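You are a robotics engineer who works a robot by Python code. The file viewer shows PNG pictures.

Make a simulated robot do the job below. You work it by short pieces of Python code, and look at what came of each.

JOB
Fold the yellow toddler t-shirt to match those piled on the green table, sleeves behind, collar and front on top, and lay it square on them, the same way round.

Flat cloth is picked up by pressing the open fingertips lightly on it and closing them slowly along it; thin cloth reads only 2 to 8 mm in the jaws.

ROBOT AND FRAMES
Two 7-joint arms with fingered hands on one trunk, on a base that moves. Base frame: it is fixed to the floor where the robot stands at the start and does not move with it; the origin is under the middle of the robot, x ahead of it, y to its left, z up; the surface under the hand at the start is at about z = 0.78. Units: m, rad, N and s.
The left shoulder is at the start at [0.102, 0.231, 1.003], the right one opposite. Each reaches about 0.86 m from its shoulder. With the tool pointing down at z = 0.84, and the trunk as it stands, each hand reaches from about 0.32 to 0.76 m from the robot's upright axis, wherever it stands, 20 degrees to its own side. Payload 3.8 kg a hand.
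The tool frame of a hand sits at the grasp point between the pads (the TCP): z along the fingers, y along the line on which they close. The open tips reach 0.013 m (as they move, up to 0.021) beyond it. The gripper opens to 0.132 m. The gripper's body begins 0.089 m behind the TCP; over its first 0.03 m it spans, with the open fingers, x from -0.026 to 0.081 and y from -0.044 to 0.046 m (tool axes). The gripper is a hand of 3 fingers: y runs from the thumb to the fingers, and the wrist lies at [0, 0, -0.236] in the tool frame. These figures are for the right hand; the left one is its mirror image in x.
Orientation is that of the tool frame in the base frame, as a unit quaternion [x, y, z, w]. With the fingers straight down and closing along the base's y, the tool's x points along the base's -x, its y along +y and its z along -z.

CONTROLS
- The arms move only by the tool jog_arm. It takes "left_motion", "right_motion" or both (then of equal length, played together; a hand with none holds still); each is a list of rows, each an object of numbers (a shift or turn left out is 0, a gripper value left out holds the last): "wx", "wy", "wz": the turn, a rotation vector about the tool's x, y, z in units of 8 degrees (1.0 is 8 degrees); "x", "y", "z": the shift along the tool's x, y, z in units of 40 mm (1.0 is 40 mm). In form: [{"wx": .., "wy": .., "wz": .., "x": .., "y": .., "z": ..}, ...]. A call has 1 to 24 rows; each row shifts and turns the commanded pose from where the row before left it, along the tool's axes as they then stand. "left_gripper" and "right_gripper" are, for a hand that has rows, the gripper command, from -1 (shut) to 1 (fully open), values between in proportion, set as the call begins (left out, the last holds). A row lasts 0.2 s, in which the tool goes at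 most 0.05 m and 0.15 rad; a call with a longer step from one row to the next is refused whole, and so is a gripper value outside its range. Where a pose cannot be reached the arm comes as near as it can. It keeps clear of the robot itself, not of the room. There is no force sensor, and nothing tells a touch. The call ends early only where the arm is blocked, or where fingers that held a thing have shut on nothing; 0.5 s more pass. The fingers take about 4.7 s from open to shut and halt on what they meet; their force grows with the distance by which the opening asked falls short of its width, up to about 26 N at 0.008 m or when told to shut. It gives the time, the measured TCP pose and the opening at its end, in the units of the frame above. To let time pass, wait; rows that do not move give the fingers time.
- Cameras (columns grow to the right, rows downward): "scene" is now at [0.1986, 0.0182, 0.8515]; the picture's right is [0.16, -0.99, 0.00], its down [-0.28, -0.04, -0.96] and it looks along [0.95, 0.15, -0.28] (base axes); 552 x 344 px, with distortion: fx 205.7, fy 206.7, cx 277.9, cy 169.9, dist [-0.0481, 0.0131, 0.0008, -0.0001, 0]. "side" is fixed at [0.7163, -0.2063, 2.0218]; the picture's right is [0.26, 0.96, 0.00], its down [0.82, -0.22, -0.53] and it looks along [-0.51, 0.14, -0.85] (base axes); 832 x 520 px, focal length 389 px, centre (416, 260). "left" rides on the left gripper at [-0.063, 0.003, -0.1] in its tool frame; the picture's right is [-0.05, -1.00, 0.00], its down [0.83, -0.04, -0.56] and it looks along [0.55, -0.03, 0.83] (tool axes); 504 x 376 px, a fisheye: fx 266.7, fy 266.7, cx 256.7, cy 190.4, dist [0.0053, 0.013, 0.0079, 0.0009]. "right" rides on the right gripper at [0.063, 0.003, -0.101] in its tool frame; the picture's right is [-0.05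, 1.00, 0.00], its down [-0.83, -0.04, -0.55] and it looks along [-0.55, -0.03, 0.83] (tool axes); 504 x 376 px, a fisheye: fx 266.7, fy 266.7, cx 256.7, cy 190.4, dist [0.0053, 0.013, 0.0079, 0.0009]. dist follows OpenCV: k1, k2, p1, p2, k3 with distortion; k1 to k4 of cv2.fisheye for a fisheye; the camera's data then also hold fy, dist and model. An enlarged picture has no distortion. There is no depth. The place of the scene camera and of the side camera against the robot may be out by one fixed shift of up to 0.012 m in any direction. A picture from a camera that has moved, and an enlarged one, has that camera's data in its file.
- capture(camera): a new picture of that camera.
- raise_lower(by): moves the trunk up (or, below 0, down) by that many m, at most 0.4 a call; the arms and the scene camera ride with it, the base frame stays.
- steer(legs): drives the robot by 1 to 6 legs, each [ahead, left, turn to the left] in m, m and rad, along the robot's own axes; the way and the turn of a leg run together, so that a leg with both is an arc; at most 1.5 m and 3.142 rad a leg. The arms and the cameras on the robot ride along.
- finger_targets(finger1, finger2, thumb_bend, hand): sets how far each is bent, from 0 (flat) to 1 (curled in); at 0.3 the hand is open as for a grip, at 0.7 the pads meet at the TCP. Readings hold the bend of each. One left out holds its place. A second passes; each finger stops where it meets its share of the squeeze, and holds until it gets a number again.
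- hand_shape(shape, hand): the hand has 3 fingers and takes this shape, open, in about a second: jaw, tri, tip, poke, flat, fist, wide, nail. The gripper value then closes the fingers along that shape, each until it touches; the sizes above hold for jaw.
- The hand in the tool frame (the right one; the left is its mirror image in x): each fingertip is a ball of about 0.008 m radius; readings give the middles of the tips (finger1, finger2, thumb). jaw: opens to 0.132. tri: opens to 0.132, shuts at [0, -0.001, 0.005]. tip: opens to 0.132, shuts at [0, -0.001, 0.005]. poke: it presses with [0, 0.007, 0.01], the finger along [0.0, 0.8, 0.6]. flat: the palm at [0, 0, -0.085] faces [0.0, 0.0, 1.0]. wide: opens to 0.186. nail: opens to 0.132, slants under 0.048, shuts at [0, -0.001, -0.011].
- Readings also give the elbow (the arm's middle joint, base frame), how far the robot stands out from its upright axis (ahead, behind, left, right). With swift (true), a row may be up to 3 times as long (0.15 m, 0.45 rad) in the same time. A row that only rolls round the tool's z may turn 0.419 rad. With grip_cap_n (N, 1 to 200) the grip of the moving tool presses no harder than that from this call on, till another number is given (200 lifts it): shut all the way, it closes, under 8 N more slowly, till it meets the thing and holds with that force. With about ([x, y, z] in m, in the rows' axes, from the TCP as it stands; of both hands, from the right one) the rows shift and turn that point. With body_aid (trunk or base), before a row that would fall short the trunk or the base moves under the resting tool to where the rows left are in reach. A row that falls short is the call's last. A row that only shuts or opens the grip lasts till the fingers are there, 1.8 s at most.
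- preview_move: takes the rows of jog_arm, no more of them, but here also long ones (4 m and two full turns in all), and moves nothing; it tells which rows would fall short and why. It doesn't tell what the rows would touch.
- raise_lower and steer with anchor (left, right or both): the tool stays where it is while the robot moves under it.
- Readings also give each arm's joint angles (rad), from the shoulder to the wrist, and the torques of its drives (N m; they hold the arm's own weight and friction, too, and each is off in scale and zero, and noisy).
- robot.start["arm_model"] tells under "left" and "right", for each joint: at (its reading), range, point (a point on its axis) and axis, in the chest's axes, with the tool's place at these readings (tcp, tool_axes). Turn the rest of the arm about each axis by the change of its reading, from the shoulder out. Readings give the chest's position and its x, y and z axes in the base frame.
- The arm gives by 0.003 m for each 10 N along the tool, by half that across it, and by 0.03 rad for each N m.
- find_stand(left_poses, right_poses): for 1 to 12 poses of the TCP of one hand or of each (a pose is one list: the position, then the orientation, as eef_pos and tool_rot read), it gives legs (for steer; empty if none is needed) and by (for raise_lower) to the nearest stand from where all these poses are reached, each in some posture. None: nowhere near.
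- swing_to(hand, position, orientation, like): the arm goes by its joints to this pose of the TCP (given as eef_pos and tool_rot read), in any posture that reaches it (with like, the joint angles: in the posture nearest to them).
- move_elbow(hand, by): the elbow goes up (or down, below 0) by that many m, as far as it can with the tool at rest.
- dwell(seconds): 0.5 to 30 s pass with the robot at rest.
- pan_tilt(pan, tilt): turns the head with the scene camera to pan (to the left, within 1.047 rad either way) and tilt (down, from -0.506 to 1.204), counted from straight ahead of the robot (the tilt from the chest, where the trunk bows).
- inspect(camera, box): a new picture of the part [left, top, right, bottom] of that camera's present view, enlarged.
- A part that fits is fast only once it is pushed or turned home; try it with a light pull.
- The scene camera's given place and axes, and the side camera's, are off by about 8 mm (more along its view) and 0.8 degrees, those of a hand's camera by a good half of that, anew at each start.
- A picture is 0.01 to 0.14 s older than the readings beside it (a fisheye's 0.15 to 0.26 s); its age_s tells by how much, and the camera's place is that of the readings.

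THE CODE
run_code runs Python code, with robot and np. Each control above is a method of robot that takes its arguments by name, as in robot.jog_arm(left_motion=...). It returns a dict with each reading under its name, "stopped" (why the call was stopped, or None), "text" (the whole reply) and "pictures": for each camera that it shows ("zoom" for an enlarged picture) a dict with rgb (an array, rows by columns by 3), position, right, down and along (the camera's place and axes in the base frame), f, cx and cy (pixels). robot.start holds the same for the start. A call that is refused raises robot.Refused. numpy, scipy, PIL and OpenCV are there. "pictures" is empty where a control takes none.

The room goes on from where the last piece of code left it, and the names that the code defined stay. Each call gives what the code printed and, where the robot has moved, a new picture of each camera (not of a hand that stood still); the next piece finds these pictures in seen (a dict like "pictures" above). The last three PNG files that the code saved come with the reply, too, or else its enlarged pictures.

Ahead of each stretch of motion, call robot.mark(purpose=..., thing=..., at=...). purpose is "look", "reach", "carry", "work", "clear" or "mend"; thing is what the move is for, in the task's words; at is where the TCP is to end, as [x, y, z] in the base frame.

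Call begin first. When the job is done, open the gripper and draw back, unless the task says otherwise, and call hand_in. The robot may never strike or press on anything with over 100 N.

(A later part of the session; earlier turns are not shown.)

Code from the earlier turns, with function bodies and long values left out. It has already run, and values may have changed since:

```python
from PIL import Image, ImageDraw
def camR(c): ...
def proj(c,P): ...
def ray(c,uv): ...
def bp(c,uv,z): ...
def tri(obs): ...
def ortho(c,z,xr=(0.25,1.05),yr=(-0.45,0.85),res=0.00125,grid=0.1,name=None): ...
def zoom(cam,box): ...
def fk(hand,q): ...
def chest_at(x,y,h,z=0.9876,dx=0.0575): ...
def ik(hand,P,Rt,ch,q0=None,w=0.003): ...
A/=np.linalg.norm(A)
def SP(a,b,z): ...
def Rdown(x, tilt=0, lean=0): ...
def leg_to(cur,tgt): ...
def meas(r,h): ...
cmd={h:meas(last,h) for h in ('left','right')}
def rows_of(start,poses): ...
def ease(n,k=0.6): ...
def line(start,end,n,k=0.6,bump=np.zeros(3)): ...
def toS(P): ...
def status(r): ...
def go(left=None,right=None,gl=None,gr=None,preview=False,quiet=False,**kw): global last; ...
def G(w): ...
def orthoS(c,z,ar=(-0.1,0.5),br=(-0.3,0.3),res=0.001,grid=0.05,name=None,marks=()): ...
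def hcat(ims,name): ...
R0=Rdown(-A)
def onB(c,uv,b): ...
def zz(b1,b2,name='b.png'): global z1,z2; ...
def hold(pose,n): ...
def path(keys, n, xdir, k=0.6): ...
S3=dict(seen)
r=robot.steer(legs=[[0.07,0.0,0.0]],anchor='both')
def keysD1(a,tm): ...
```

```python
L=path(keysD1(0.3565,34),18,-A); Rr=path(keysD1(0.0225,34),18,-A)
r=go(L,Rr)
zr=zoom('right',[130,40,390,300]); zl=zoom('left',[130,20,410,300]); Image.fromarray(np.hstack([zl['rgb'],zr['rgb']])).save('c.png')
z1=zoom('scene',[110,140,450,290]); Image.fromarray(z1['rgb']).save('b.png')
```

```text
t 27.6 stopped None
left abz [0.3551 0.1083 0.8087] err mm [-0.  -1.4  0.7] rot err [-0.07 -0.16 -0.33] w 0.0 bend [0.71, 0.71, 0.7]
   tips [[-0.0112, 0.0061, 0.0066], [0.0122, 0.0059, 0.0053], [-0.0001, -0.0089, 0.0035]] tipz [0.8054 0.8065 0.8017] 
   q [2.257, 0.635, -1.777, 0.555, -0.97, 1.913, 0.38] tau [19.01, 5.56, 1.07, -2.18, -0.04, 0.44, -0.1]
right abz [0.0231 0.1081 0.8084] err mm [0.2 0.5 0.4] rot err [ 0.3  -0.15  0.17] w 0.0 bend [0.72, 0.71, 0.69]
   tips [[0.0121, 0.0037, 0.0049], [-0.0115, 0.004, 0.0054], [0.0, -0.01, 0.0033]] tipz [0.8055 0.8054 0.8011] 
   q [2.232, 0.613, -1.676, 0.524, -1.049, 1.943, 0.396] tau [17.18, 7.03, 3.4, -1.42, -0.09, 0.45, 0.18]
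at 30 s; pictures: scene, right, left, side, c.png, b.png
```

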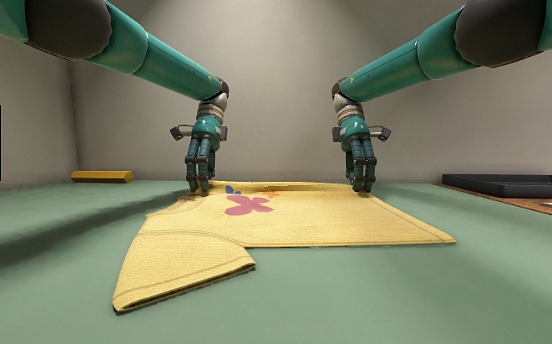

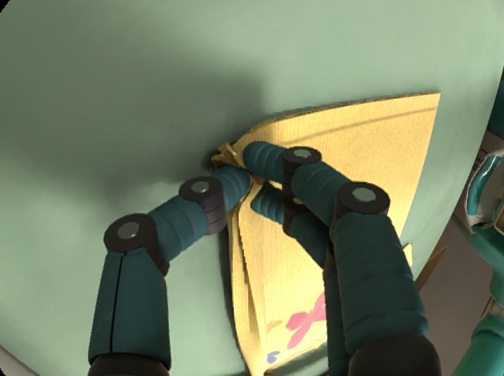

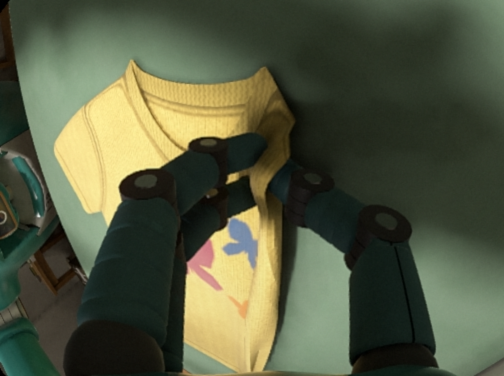

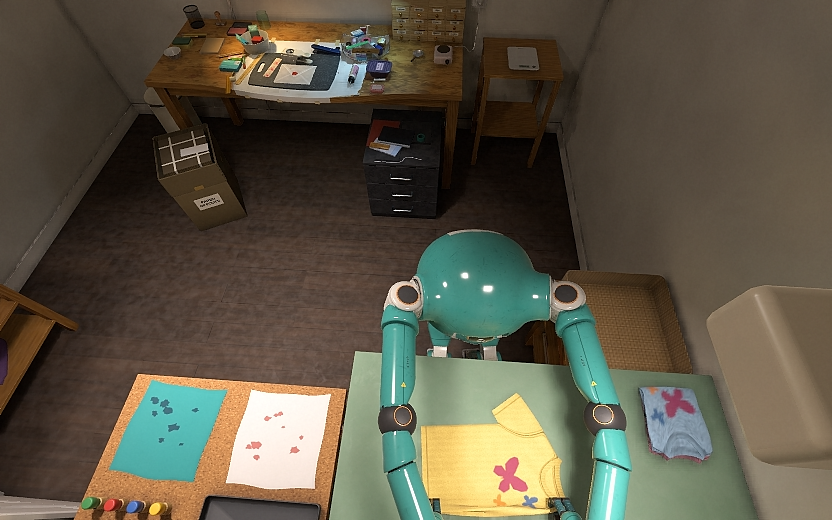

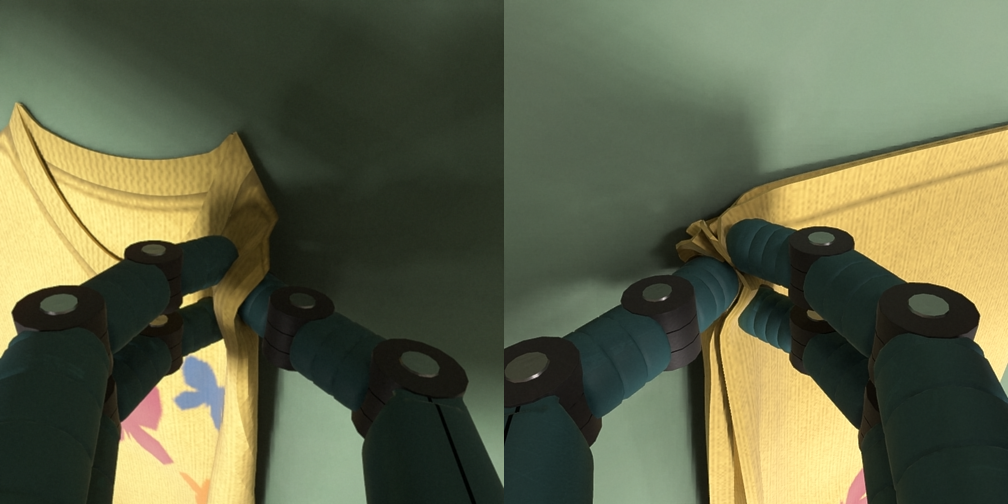

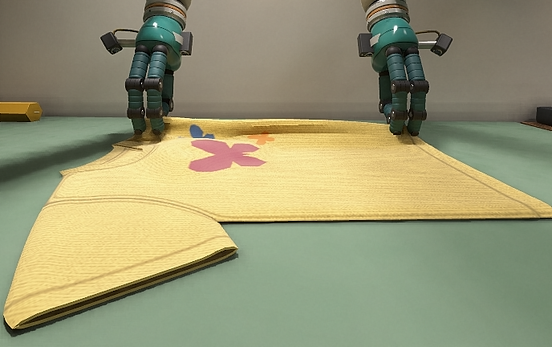

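```python
robot.mark(purpose='clear',thing='yellow t-shirt, far fold',at=SP(0.356,0.15,0.84).tolist())
def keysRel(a): return [(a,0.108,0.808,26),(a,0.123,0.811,21),(a,0.138,0.817,15),(a,0.152,0.835,10)]
L=path(keysRel(0.3565),12,-A,k=0.2); Rr=path(keysRel(0.0225),12,-A,k=0.2)
go(L,Rr,preview=True)
r=go(L,Rr,G(0.05),G(0.05))
zr=zoom('right',[130,40,390,300]); zl=zoom('left',[130,20,410,300]); Image.fromarray(np.hstack([zl['rgb'],zr['rgb']])).save('c.png')
z1=zoom('scene',[160,150,400,250]); Image.fromarray(z1['rgb']).save('b.png')
```

```text
every row is in reach
left fingertips at the last pose, as now bent (base frame): [[0.87, 0.147, 0.831], [0.864, 0.124, 0.832], [0.881, 0.131, 0.83]]
right fingertips at the last pose, as now bent (base frame): [[0.777, -0.198, 0.831], [0.783, -0.175, 0.831], [0.793, -0.19, 0.829]]
t 33.4 stopped None
left abz [0.3552 0.1529 0.8357] err mm [ 0.5 -1.5  0.7] rot err [-0.21  0.19 -0.31] w 0.0499 bend [0.55, 0.55, 0.55]
   tips [[-0.0121, 0.0343, 0.0048], [0.0119, 0.0331, 0.0045], [-0.0002, -0.0346, 0.0044]] tipz [0.837  0.8371 0.8253] 
   q [2.346, 0.742, -1.768, 0.738, -1.058, 1.689, 0.452] tau [18.77, 3.61, 2.07, -2.48, 0.12, 0.3, -0.2]
right abz [0.0217 0.1524 0.8353] err mm [ 0.2 -0.9  0.3] rot err [-0.11  0.08  0.1 ] w 0.0508 bend [0.55, 0.55, 0.55]
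   tips [[0.0123, 0.0332, 0.0049], [-0.0113, 0.0342, 0.0054], [0.0003, -0.0338, 0.0043]] tipz [0.8363 0.8359 0.8252] 
   q [2.316, 0.728, -1.67, 0.731, -1.138, 1.721, 0.48] tau [17.9, 5.54, 4.94, -1.62, 0.15, 0.16, 0.11]
at 33 s; pictures: scene, right, left, side, c.png, b.png
```

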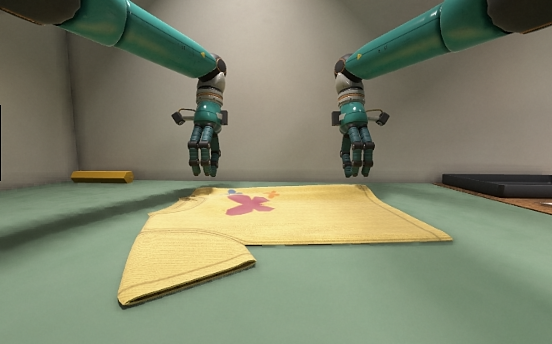

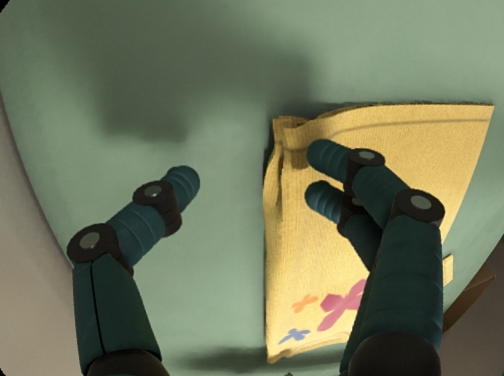

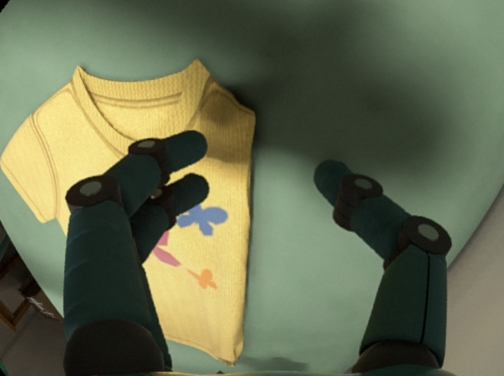

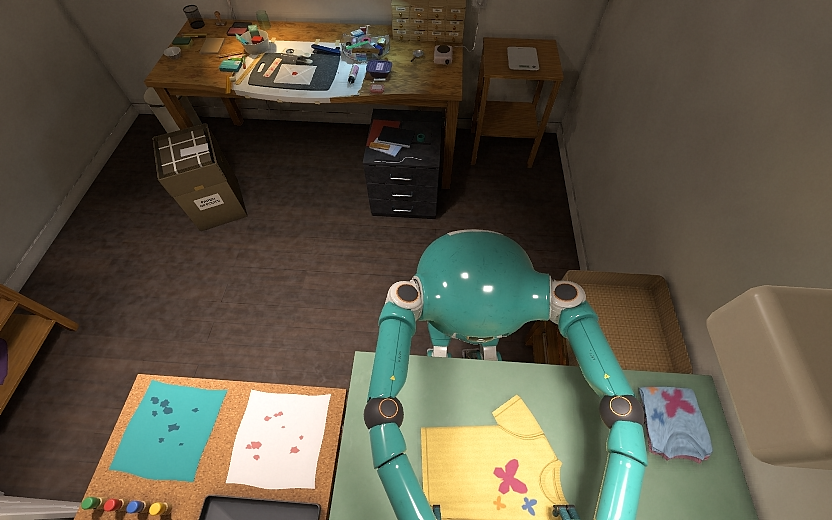

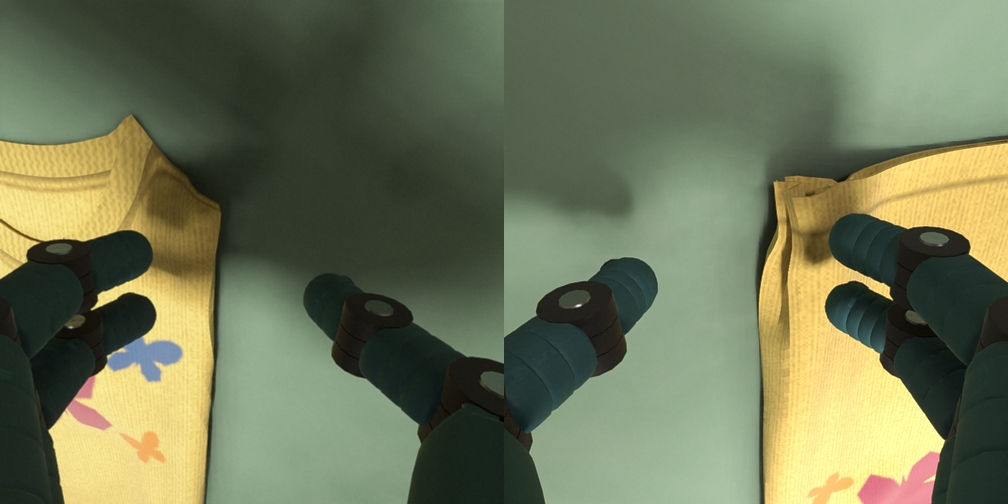

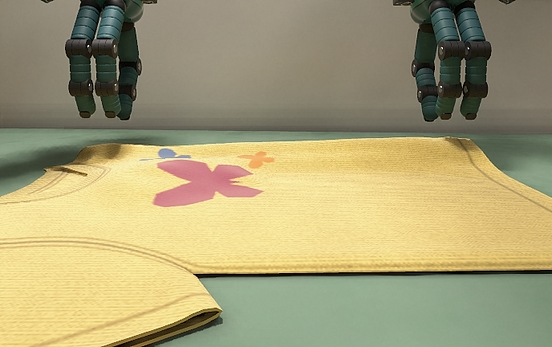

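```python
S4=dict(seen)
zs=zoom('side',[400,380,600,520])
kw=dict(ar=(-0.05,0.45),br=(-0.22,0.2),res=0.0008)
hcat([orthoS(S4['left'],0.79,**kw),orthoS(S4['right'],0.79,**kw)],'a.png')
orthoS(zs,0.785,name='b.png',**kw)
zr=zoom('right',[235,85,365,215]); z2=zoom('scene',[330,170,400,215]); hcat([Image.fromarray(zr['rgb']),Image.fromarray(z2['rgb'])],'c.png')
```

```text
at 33 s; pictures: a.png, b.png, c.png
```

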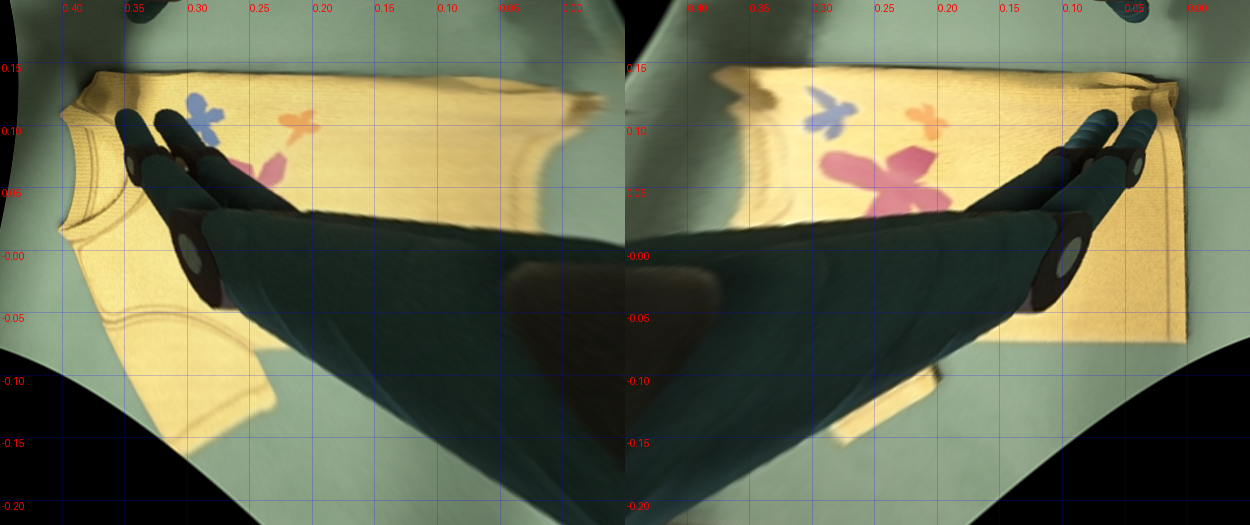

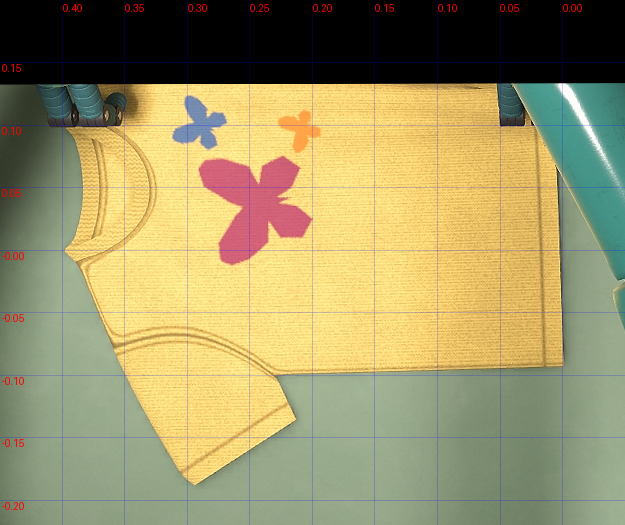

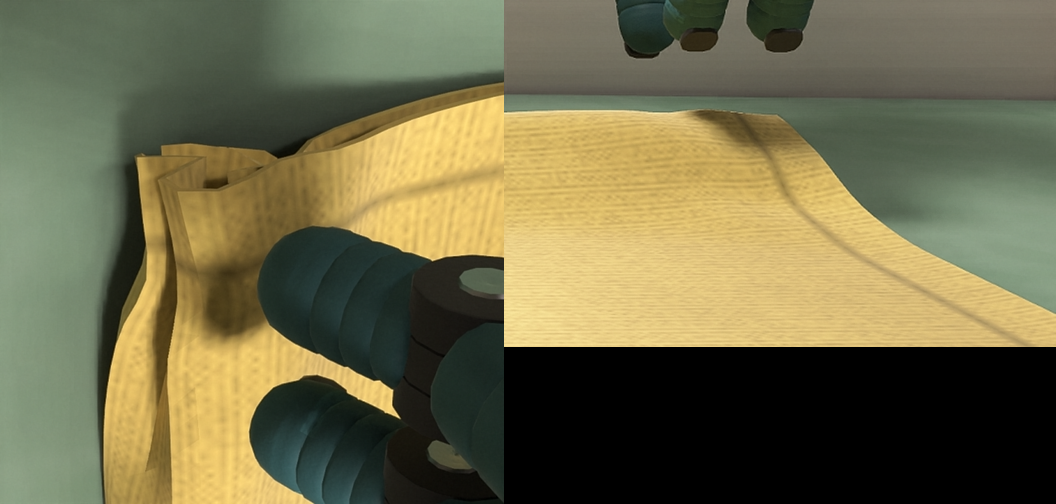

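```python
robot.mark(purpose='reach',thing='yellow t-shirt, near fold line at shoulder and hem',at=SP(0.346,-0.019,0.797).tolist())
L=path([(0.3565,0.152,0.835,10),(0.353,0.10,0.848,6),(0.348,0.01,0.838,1),(0.346,-0.019,0.812,0)],9,-A)
Rr=path([(0.0225,0.152,0.835,10),(0.023,0.10,0.848,6),(0.023,0.01,0.838,1),(0.023,-0.019,0.812,0)],9,-A)
r=go(L,Rr,G(0.041),G(0.041))
S5={k:robot.capture(camera=k)['pictures'][k] for k in ('left','right','side')}
mk=[(0.346,-0.019),(0.334,-0.047),(0.358,-0.047),(0.346,0.01),(0.023,-0.019),(0.011,-0.047),(0.035,-0.047),(0.023,0.01)]
hcat([orthoS(S5['left'],0.785,marks=mk,**kw),orthoS(S5['right'],0.785,marks=mk,**kw)],'a.png')
```

```text
t 35.5 stopped None
left abz [ 0.3456 -0.0191  0.812 ] err mm [-0.2 -0.4  0. ] rot err [-0.16  0.02 -0.26] w 0.0405 bend [0.58, 0.58, 0.58]
   tips [[-0.012, 0.0283, 0.0056], [0.0116, 0.0287, 0.0049], [0.0, -0.0305, 0.0041]] tipz [0.8064 0.8071 0.8079] 
   q [2.524, 1.237, -1.847, 1.983, -1.241, 1.285, 1.15] tau [12.24, 1.43, 3.96, -2.31, 0.12, 0.08, -0.2]
right abz [ 0.0222 -0.0187  0.8121] err mm [ 0.1 -0.8  0.1] rot err [ 0.09  0.07 -0.17] w 0.0423 bend [0.58, 0.57, 0.57]
   tips [[0.0127, 0.0288, 0.005], [-0.0121, 0.029, 0.0061], [0.0006, -0.0298, 0.0035]] tipz [0.8071 0.8061 0.8086] 
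   q [2.417, 1.255, -1.709, 1.983, -1.285, 1.358, 1.175] tau [11.79, 3.24, 6.92, -1.87, 0.14, 0.03, 0.12]
at 36 s; pictures: scene, right, left, side, a.png
```

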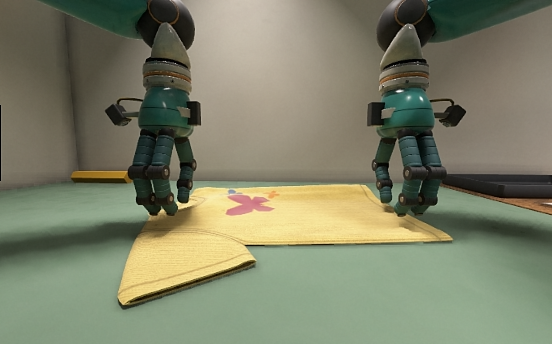

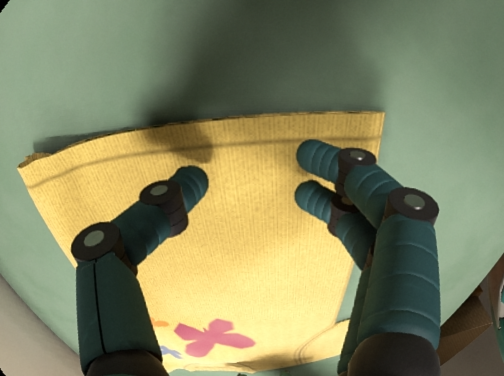

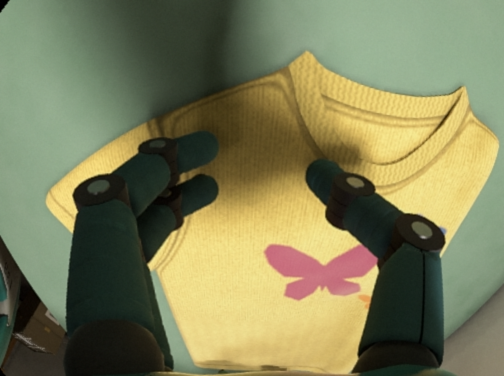

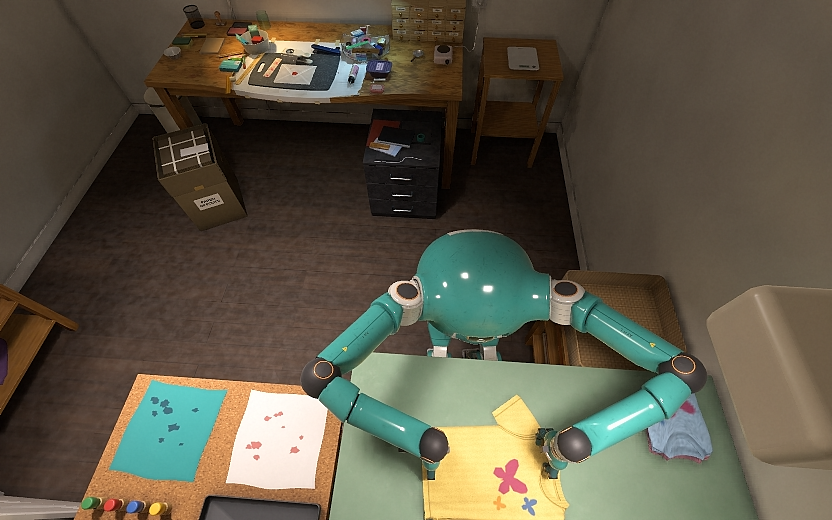

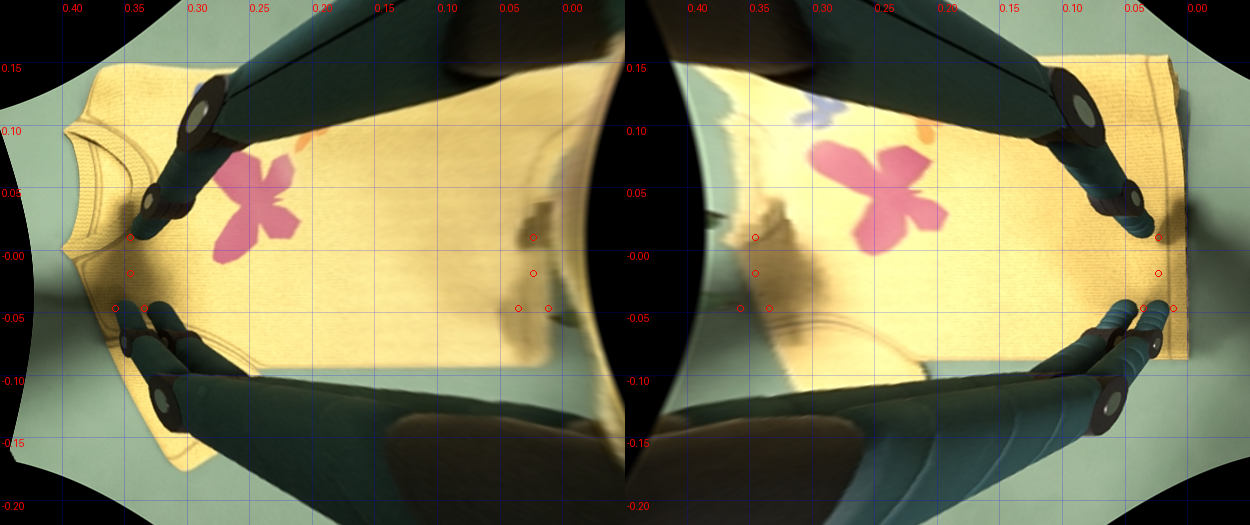

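```python
L=line(cmd['left'],(SP(0.346,-0.025,0.796),R0),4,k=1); Rr=line(cmd['right'],(SP(0.023,-0.020,0.7965),R0),4,k=1)
r=go(L,Rr)
```

```text
t 36.8 stopped None
left abz [ 0.3453 -0.0243  0.7972] err mm [ 0.5 -0.9  1.2] rot err [-0.16  0.02 -0.26] w 0.0407 bend [0.58, 0.58, 0.58]
   tips [[-0.012, 0.0283, 0.0056], [0.0116, 0.0287, 0.0049], [0.0, -0.0305, 0.0041]] tipz [0.7916 0.7923 0.7931] 
   q [2.498, 1.236, -1.855, 2.011, -1.274, 1.255, 1.176] tau [11.61, 0.58, 3.25, -1.77, 0.07, 0.03, -0.19]
right abz [ 0.0231 -0.0198  0.7981] err mm [0.2 0.  1.6] rot err [ 0.18  0.14 -0.1 ] w 0.0423 bend [0.58, 0.58, 0.57]
   tips [[0.0122, 0.0285, 0.0049], [-0.013, 0.0275, 0.0045], [0.0006, -0.0298, 0.0035]] tipz [0.7933 0.7937 0.7945] 
   q [2.389, 1.246, -1.716, 1.99, -1.311, 1.333, 1.185] tau [10.23, 2.74, 6.02, -1.21, 0.08, -0.05, 0.14]
at 37 s; pictures: scene, right, left, side
```

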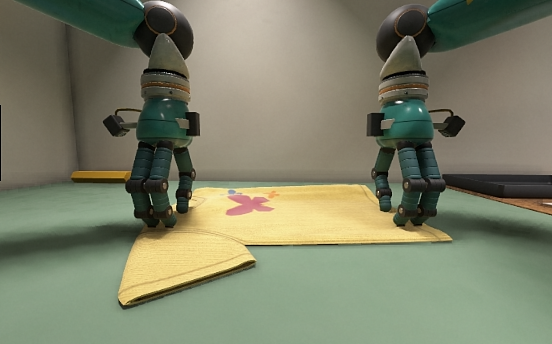

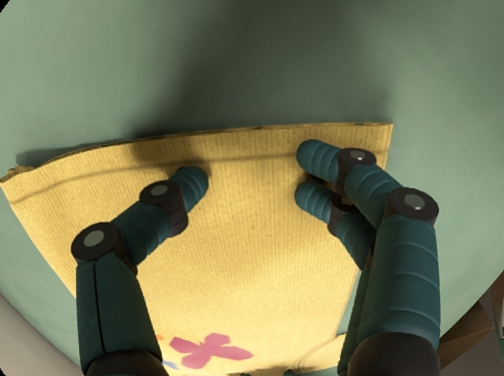

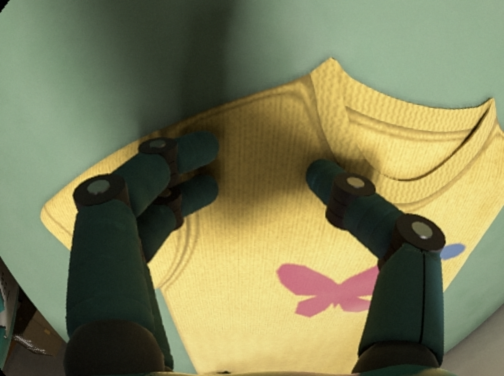

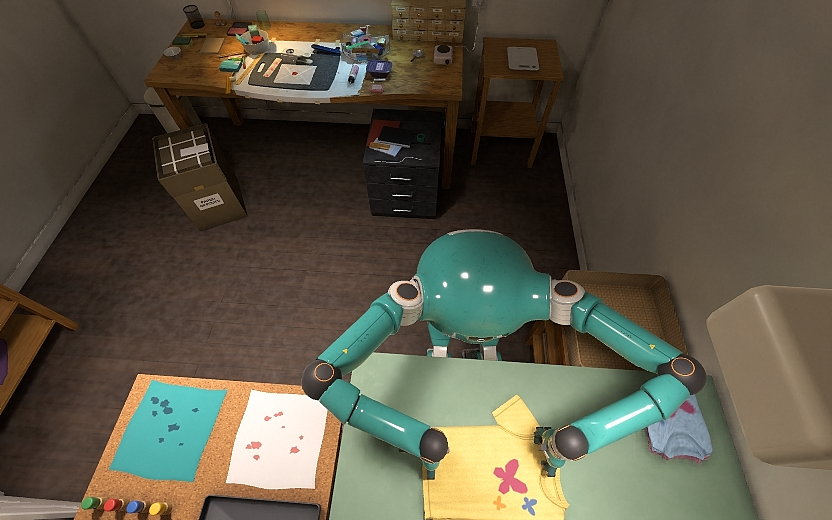

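```python
n=8
L=[(SP(0.346,-0.025+0.019*(i+1)/n,0.795),R0) for i in range(n)]; Rr=[(SP(0.023,-0.020+0.019*(i+1)/n,0.7957),R0) for i in range(n)]
L+=hold(L[-1],1); Rr+=hold(Rr[-1],1)
r=go(L,Rr,-1,-1)
zr=zoom('right',[150,70,370,290]); zl=zoom('left',[150,40,390,280]); Image.fromarray(np.hstack([zl['rgb'],zr['rgb']])).save('c.png')
```

```text
t 39.1 stopped None
left abz [ 0.345  -0.0059  0.7977] err mm [-0.1 -1.   2.7] rot err [-0.25 -0.05 -0.42] w 0.0 bend [0.69, 0.68, 0.7]
   tips [[-0.012, 0.0097, 0.0057], [0.0125, 0.011, 0.0062], [-0.0003, -0.0072, 0.0048]] tipz [0.7919 0.7915 0.7929] 
   q [2.48, 1.21, -1.845, 1.936, -1.265, 1.265, 1.129] tau [10.63, 0.75, 2.23, -1.54, -0.07, 0.1, -0.12]
right abz [ 0.0232 -0.0011  0.7993] err mm [-0.1  0.3  3.6] rot err [ 0.25  0.05 -0.17] w 0.0 bend [0.7, 0.7, 0.7]
   tips [[0.0125, 0.0075, 0.0056], [-0.012, 0.0082, 0.0057], [0.0001, -0.0078, 0.0048]] tipz [0.7937 0.7937 0.7945] 
   q [2.395, 1.218, -1.731, 1.913, -1.295, 1.332, 1.131] tau [10.57, 3.01, 4.92, -1.17, -0.26, 0.03, 0.19]
at 40 s; pictures: scene, right, left, side, c.png
```

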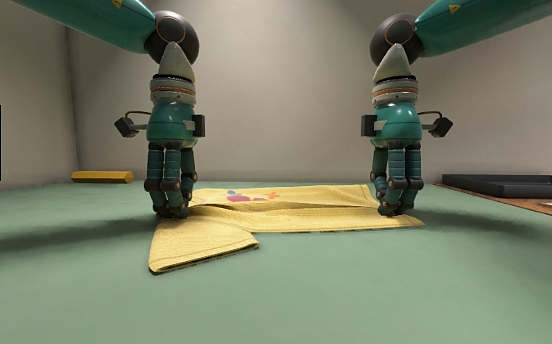

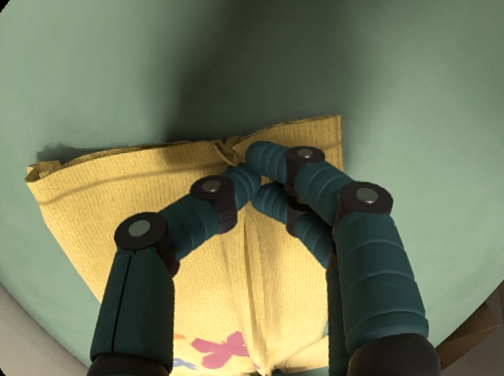

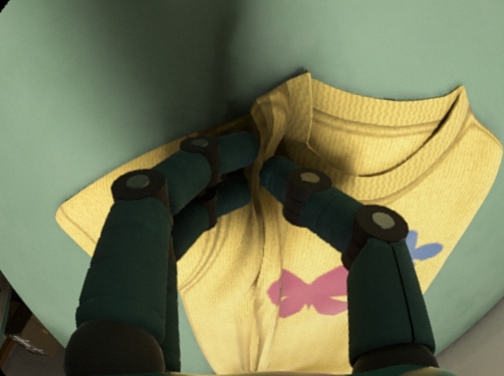

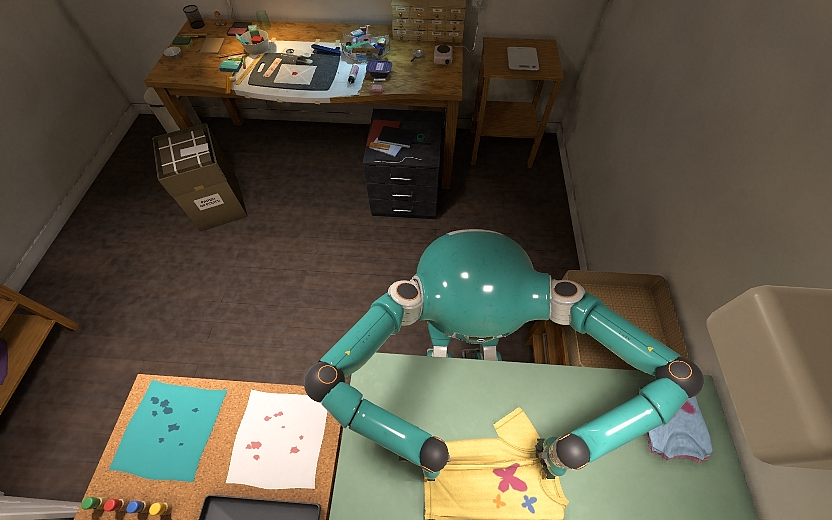

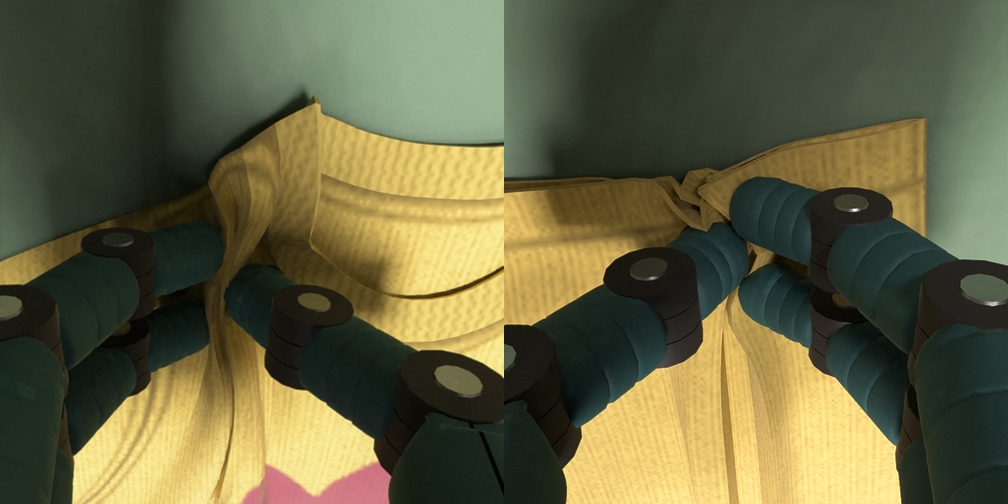

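```python
robot.mark(purpose='work',thing='yellow t-shirt: fold the near side and sleeve behind',at=SP(0.346,-0.005,0.81).tolist())
L=path([(0.346,-0.006,0.795,0),(0.3465,0.0,0.82,0),(0.347,0.024,0.867,0),(0.3475,0.066,0.912,0),(0.3475,0.108,0.934,0)],12,-A)
Rr=path([(0.023,-0.001,0.7957,0),(0.0225,0.004,0.82,0),(0.022,0.027,0.867,0),(0.0215,0.067,0.911,0),(0.0215,0.108,0.932,0)],12,-A)
r=go(L,Rr)
z1=zoom('scene',[150,90,410,250]); Image.fromarray(z1['rgb']).save('b.png')
zr=zoom('right',[150,30,370,250]); zl=zoom('left',[150,20,390,260]); Image.fromarray(np.hstack([zl['rgb'],zr['rgb']])).save('c.png')
```

```text
t 42.6 stopped None
left abz [0.3465 0.1081 0.9344] err mm [-0.1 -1.   0.4] rot err [-0.27 -0.21 -0.17] w 0.0 bend [0.69, 0.68, 0.7]
   tips [[-0.0114, 0.0084, 0.0054], [0.0125, 0.011, 0.0062], [0.0002, -0.0082, 0.0044]] tipz [0.9289 0.9282 0.93  ] 
   q [2.578, 0.997, -1.742, 1.243, -1.096, 1.618, 0.735] tau [15.71, 2.63, 3.35, -2.33, -0.15, 0.08, -0.11]
right abz [0.0215 0.1087 0.9318] err mm [ 0.7 -0.2 -0.2] rot err [-0.16  0.02 -0.1 ] w 0.0 bend [0.72, 0.71, 0.7]
   tips [[0.0125, 0.0036, 0.0032], [-0.0118, 0.0049, 0.0048], [0.0003, -0.0025, 0.0029]] tipz [0.9286 0.927  0.9289] 
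   q [2.524, 0.998, -1.651, 1.239, -1.155, 1.66, 0.754] tau [14.74, 4.05, 6.27, -1.89, -0.2, 0.04, 0.18]
at 43 s; pictures: scene, right, left, side, b.png, c.png
```

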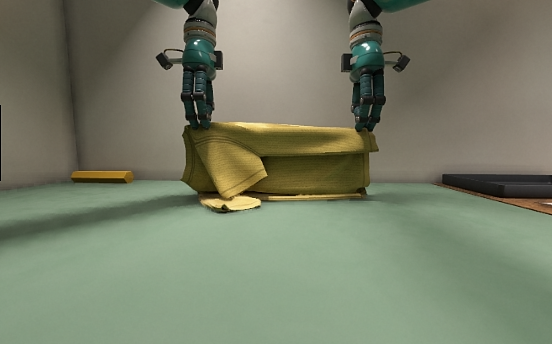

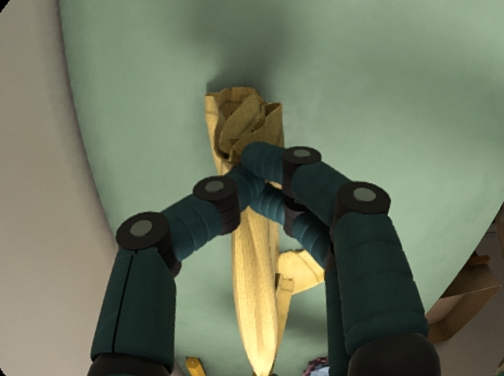

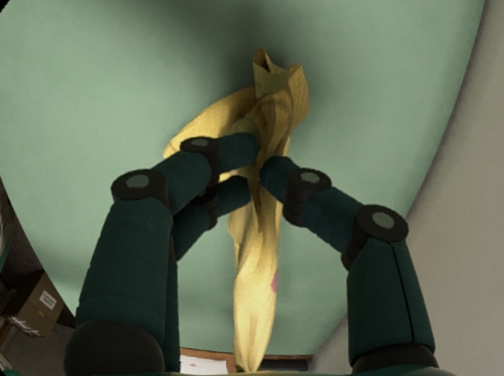

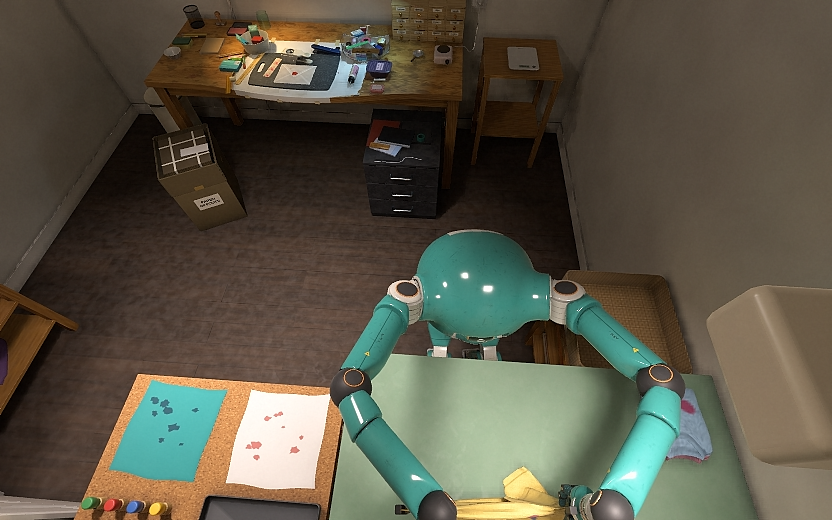

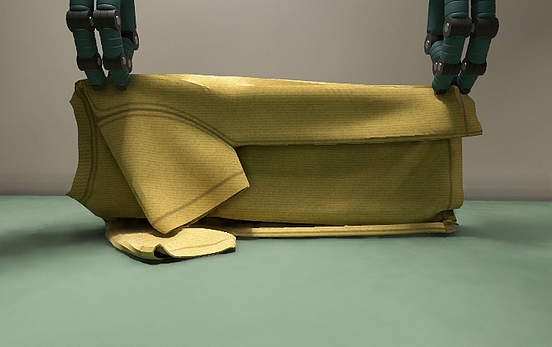

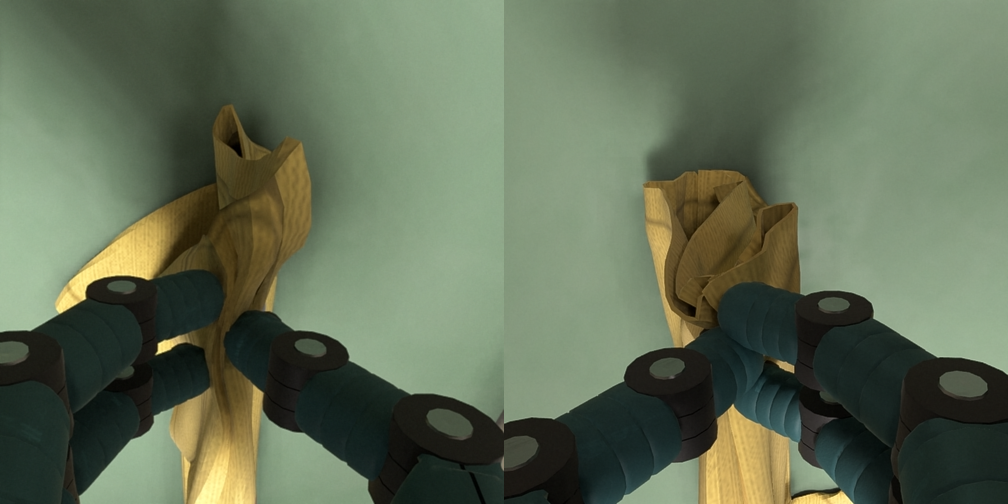

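```python
S6=dict(seen)
z1=zoom('scene',[320,115,400,210]); z2=zoom('scene',[180,150,280,220]); zr=zoom('right',[195,75,305,185]); zs=zoom('side',[430,450,600,520])
hcat([Image.fromarray(z1['rgb']),Image.fromarray(z2['rgb'])],'a.png'); Image.fromarray(zr['rgb']).save('b.png'); Image.fromarray(zs['rgb']).save('c.png')
print('far strip edge at hem',toS(bp(S6['right'],(282,102),0.785)),'far outer',toS(bp(S6['right'],(206,95),0.80)))
```

```text
far strip edge at hem [0.025  0.0854 0.785 ] far outer [0.0102 0.1533 0.8   ]
at 43 s; pictures: a.png, b.png, c.png
```

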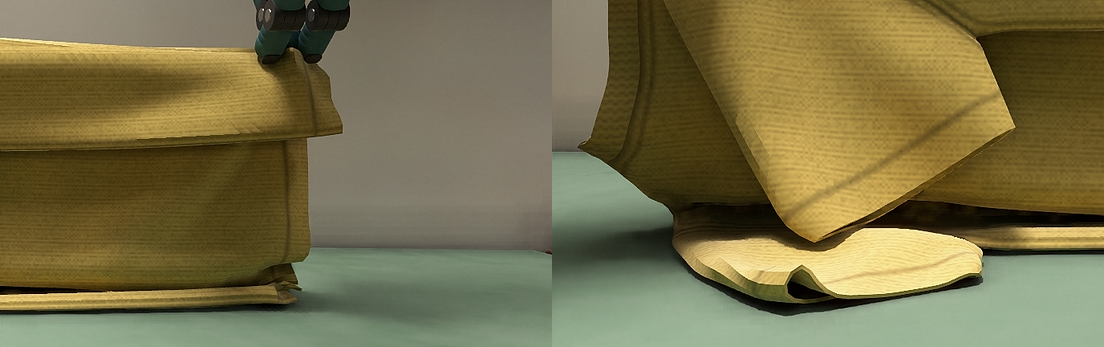

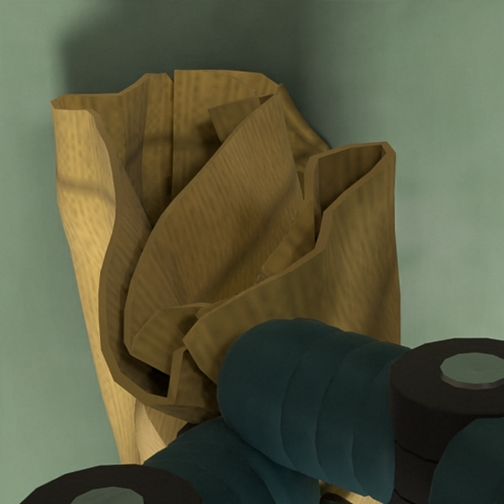

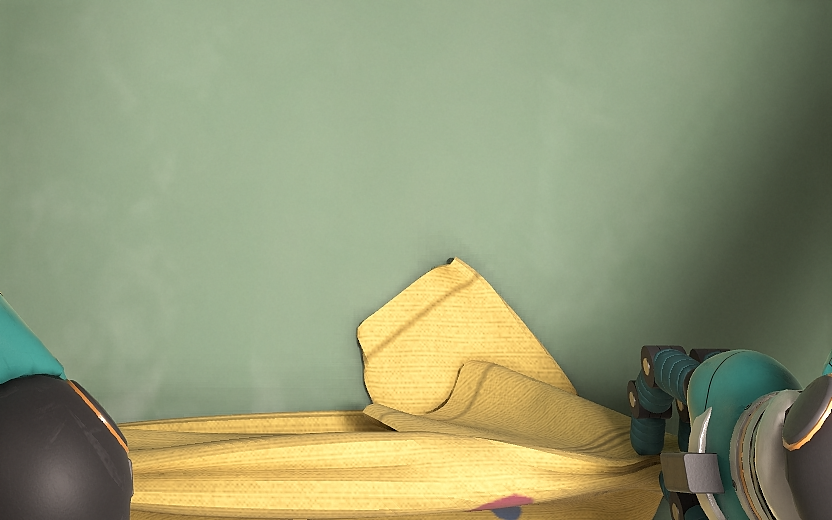

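```python
P,e=tri([(z2,(263,242)),(zs,(464,362))]); print('near tip',toS(P),e)
P,e=tri([(z2,(463,128)),(zs,(366,408))]); print('near cuff corner',toS(P),e)
P,e=tri([(z2,(250,272)),(zs,(455,259))]); print('far tip',toS(P),e)
print('far sleeve top under tip',onB(z2,(263,246),0.06),onB(z2,(263,246),0.075))
```

```text
near tip [0.2812 0.0604 0.785 ] [0.003103796212674109, 0.0031037962126741043]
near cuff corner [0.2123 0.0825 0.825 ] [0.006642239547434096, 0.0066422395474341235]
far tip [0.2777 0.0106 0.7884] [0.007948770655702445, 0.007948770655702504]
far sleeve top under tip [0.2781 0.06   0.783 ] [0.2819 0.075  0.7793]
at 43 s; pictures: none, as the robot has not moved
```

```python
L=line(cmd['left'],(SP(0.3475,0.140,0.950),Rdown(-A,-12)),5,k=0.7); Rr=line(cmd['right'],(SP(0.0215,0.136,0.938),Rdown(-A,-12)),5,k=0.7)
r=go(L,Rr)
z2=zoom('scene',[180,120,300,220]); z1=zoom('scene',[300,120,400,220]); zs=zoom('side',[430,450,600,520])
hcat([Image.fromarray(z2['rgb']),Image.fromarray(z1['rgb'])],'a.png'); Image.fromarray(zs['rgb']).save('c.png')
```

```text
t 44.5 stopped None
left abz [0.3463 0.1401 0.9511] err mm [-0.2 -1.1  1.1] rot err [-0.06  0.12 -0.2 ] w 0.0 bend [0.69, 0.68, 0.7]
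   tips [[-0.0115, 0.0089, 0.0051], [0.0116, 0.0099, 0.0045], [0.0002, -0.0082, 0.0044]] tipz [0.9443 0.9447 0.9485] 
   q [2.632, 1.028, -1.775, 1.311, -1.206, 1.468, 0.771] tau [15.93, 2.28, 3.56, -2.62, -0.27, -0.07, -0.13]
right abz [0.0216 0.1368 0.9384] err mm [ 0.8 -0.2  0.4] rot err [ 0.    0.04 -0.1 ] w 0.0 bend [0.72, 0.71, 0.7]
   tips [[0.0125, 0.0036, 0.0032], [-0.0118, 0.0049, 0.0048], [0.0003, -0.0025, 0.0029]] tipz [0.9345 0.9327 0.9361] 
   q [2.541, 1.054, -1.649, 1.356, -1.295, 1.501, 0.817] tau [14.94, 3.91, 6.82, -1.84, -0.28, -0.12, 0.15]
at 45 s; pictures: scene, right, left, side, a.png, c.png
```

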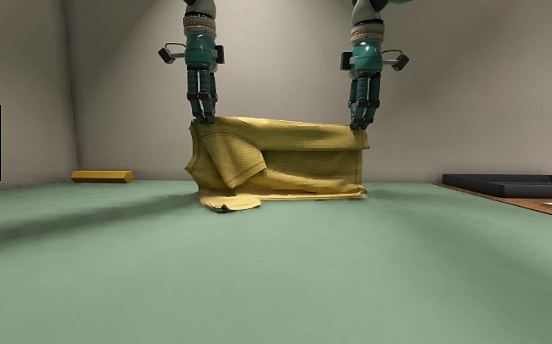

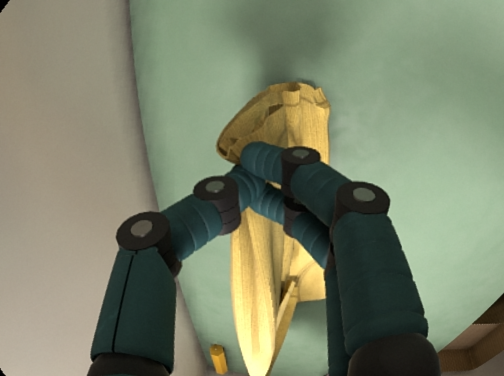

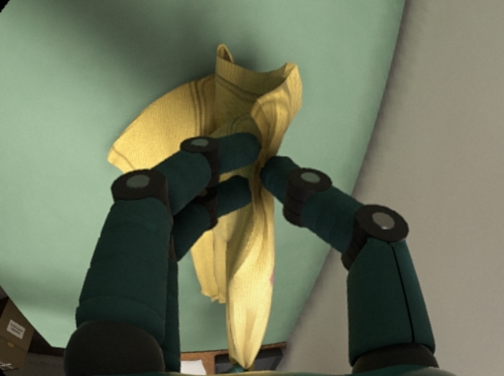

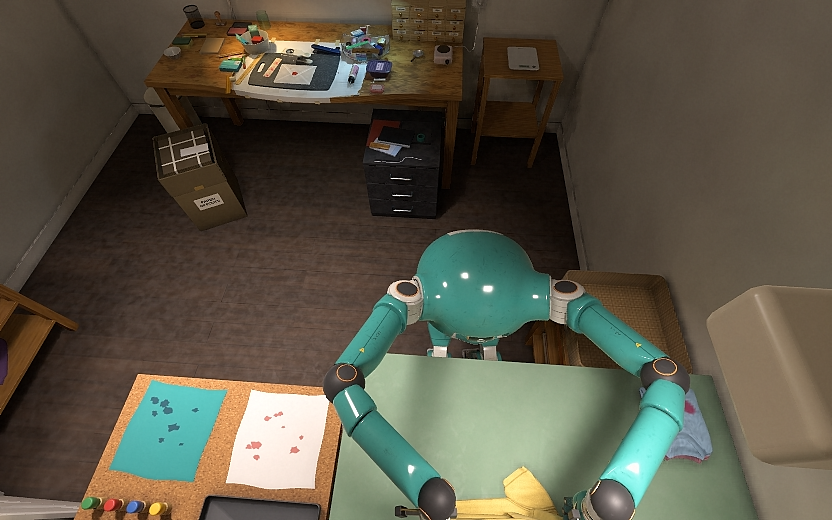

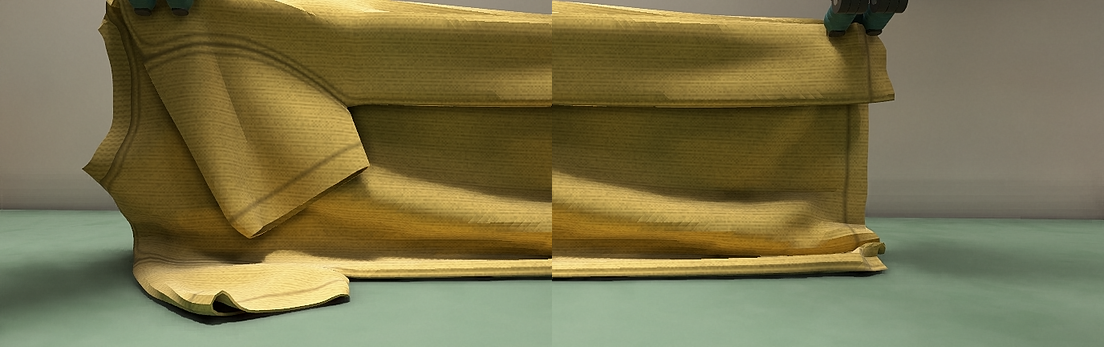

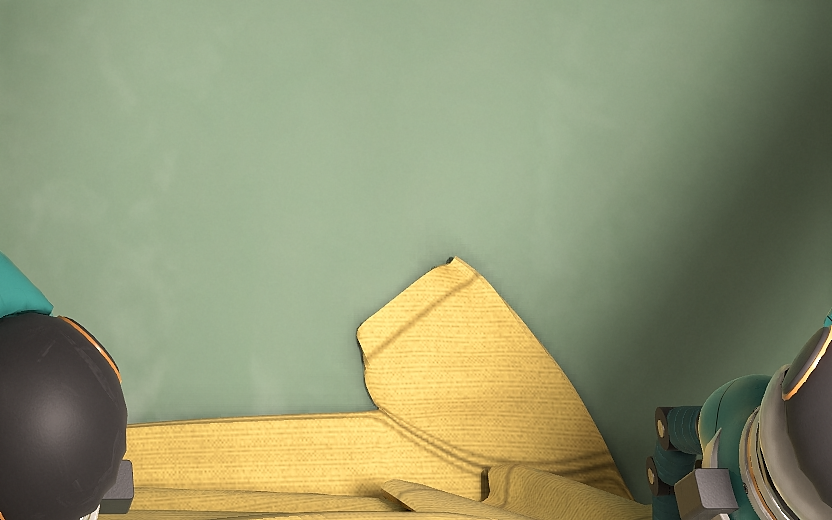

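```python
aL,aR=0.3475,0.0215
L=path([(aL,0.140,0.950,-12),(aL,0.122,0.930,-16),(aL,0.09,0.910,-22),(aL,0.055,0.878,-30),(aL,0.025,0.842,-37),(aL,0.005,0.818,-40),(aL,-0.005,0.811,-40)],17,-A,k=0.5)
Rr=path([(aR,0.136,0.938,-12),(aR,0.120,0.924,-16),(aR,0.09,0.906,-22),(aR,0.057,0.875,-30),(aR,0.028,0.840,-37),(aR,0.009,0.817,-40),(aR,-0.001,0.811,-40)],17,-A,k=0.5)
p=go(L,Rr,preview=True)
if 'every row is in reach' in p['text']:
    r=go(L,Rr)
    z1=zoom('scene',[120,160,430,270]); Image.fromarray(z1['rgb']).save('b.png')
    zs=zoom('side',[410,420,590,520]); orthoS(zs,0.79,name='a.png',**kw)
    cl=robot.capture(camera='left')['pictures']['left']; cr=robot.capture(camera='right')['pictures']['right']
    hcat([orthoS(cl,0.795,**kw),orthoS(cr,0.795,**kw)],'c.png')
```

```text
every row is in reach
left fingertips at the last pose, as now bent (base frame): [[0.72, 0.179, 0.802], [0.712, 0.157, 0.801], [0.728, 0.165, 0.814]]
right fingertips at the last pose, as now bent (base frame): [[0.634, -0.159, 0.806], [0.64, -0.136, 0.804], [0.641, -0.149, 0.81]]
t 48.7 stopped None
left abz [ 0.3467 -0.0048  0.8117] err mm [-0.  -0.8  0.7] rot err [-0.27  0.22 -0.17] w 0.0 bend [0.7, 0.69, 0.7]
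   tips [[-0.0115, 0.0089, 0.0051], [0.0121, 0.0104, 0.0054], [0.0001, -0.0087, 0.0052]] tipz [0.802  0.801  0.8133] 
   q [2.477, 1.323, -1.89, 2.503, -2.225, 1.281, 1.871] tau [11.05, 1.39, 3.18, -1.07, -0.4, 0.33, -0.23]
right abz [ 0.0208 -0.0005  0.8108] err mm [ 0.3 -0.8 -0.2] rot err [ 0.23 -0.08  0.04] w 0.0 bend [0.74, 0.71, 0.7]
   tips [[0.012, -0.0014, 0.0016], [-0.0118, 0.0049, 0.0048], [0.0009, 0.0015, 0.0006]] tipz [0.8104 0.804  0.8094] 
   q [2.405, 1.339, -1.815, 2.492, -2.231, 1.307, 1.833] tau [9.88, 2.82, 5.93, -0.93, -0.37, 0.12, 0.09]
at 49 s; pictures: scene, right, left, side, b.png, a.png, c.png
```

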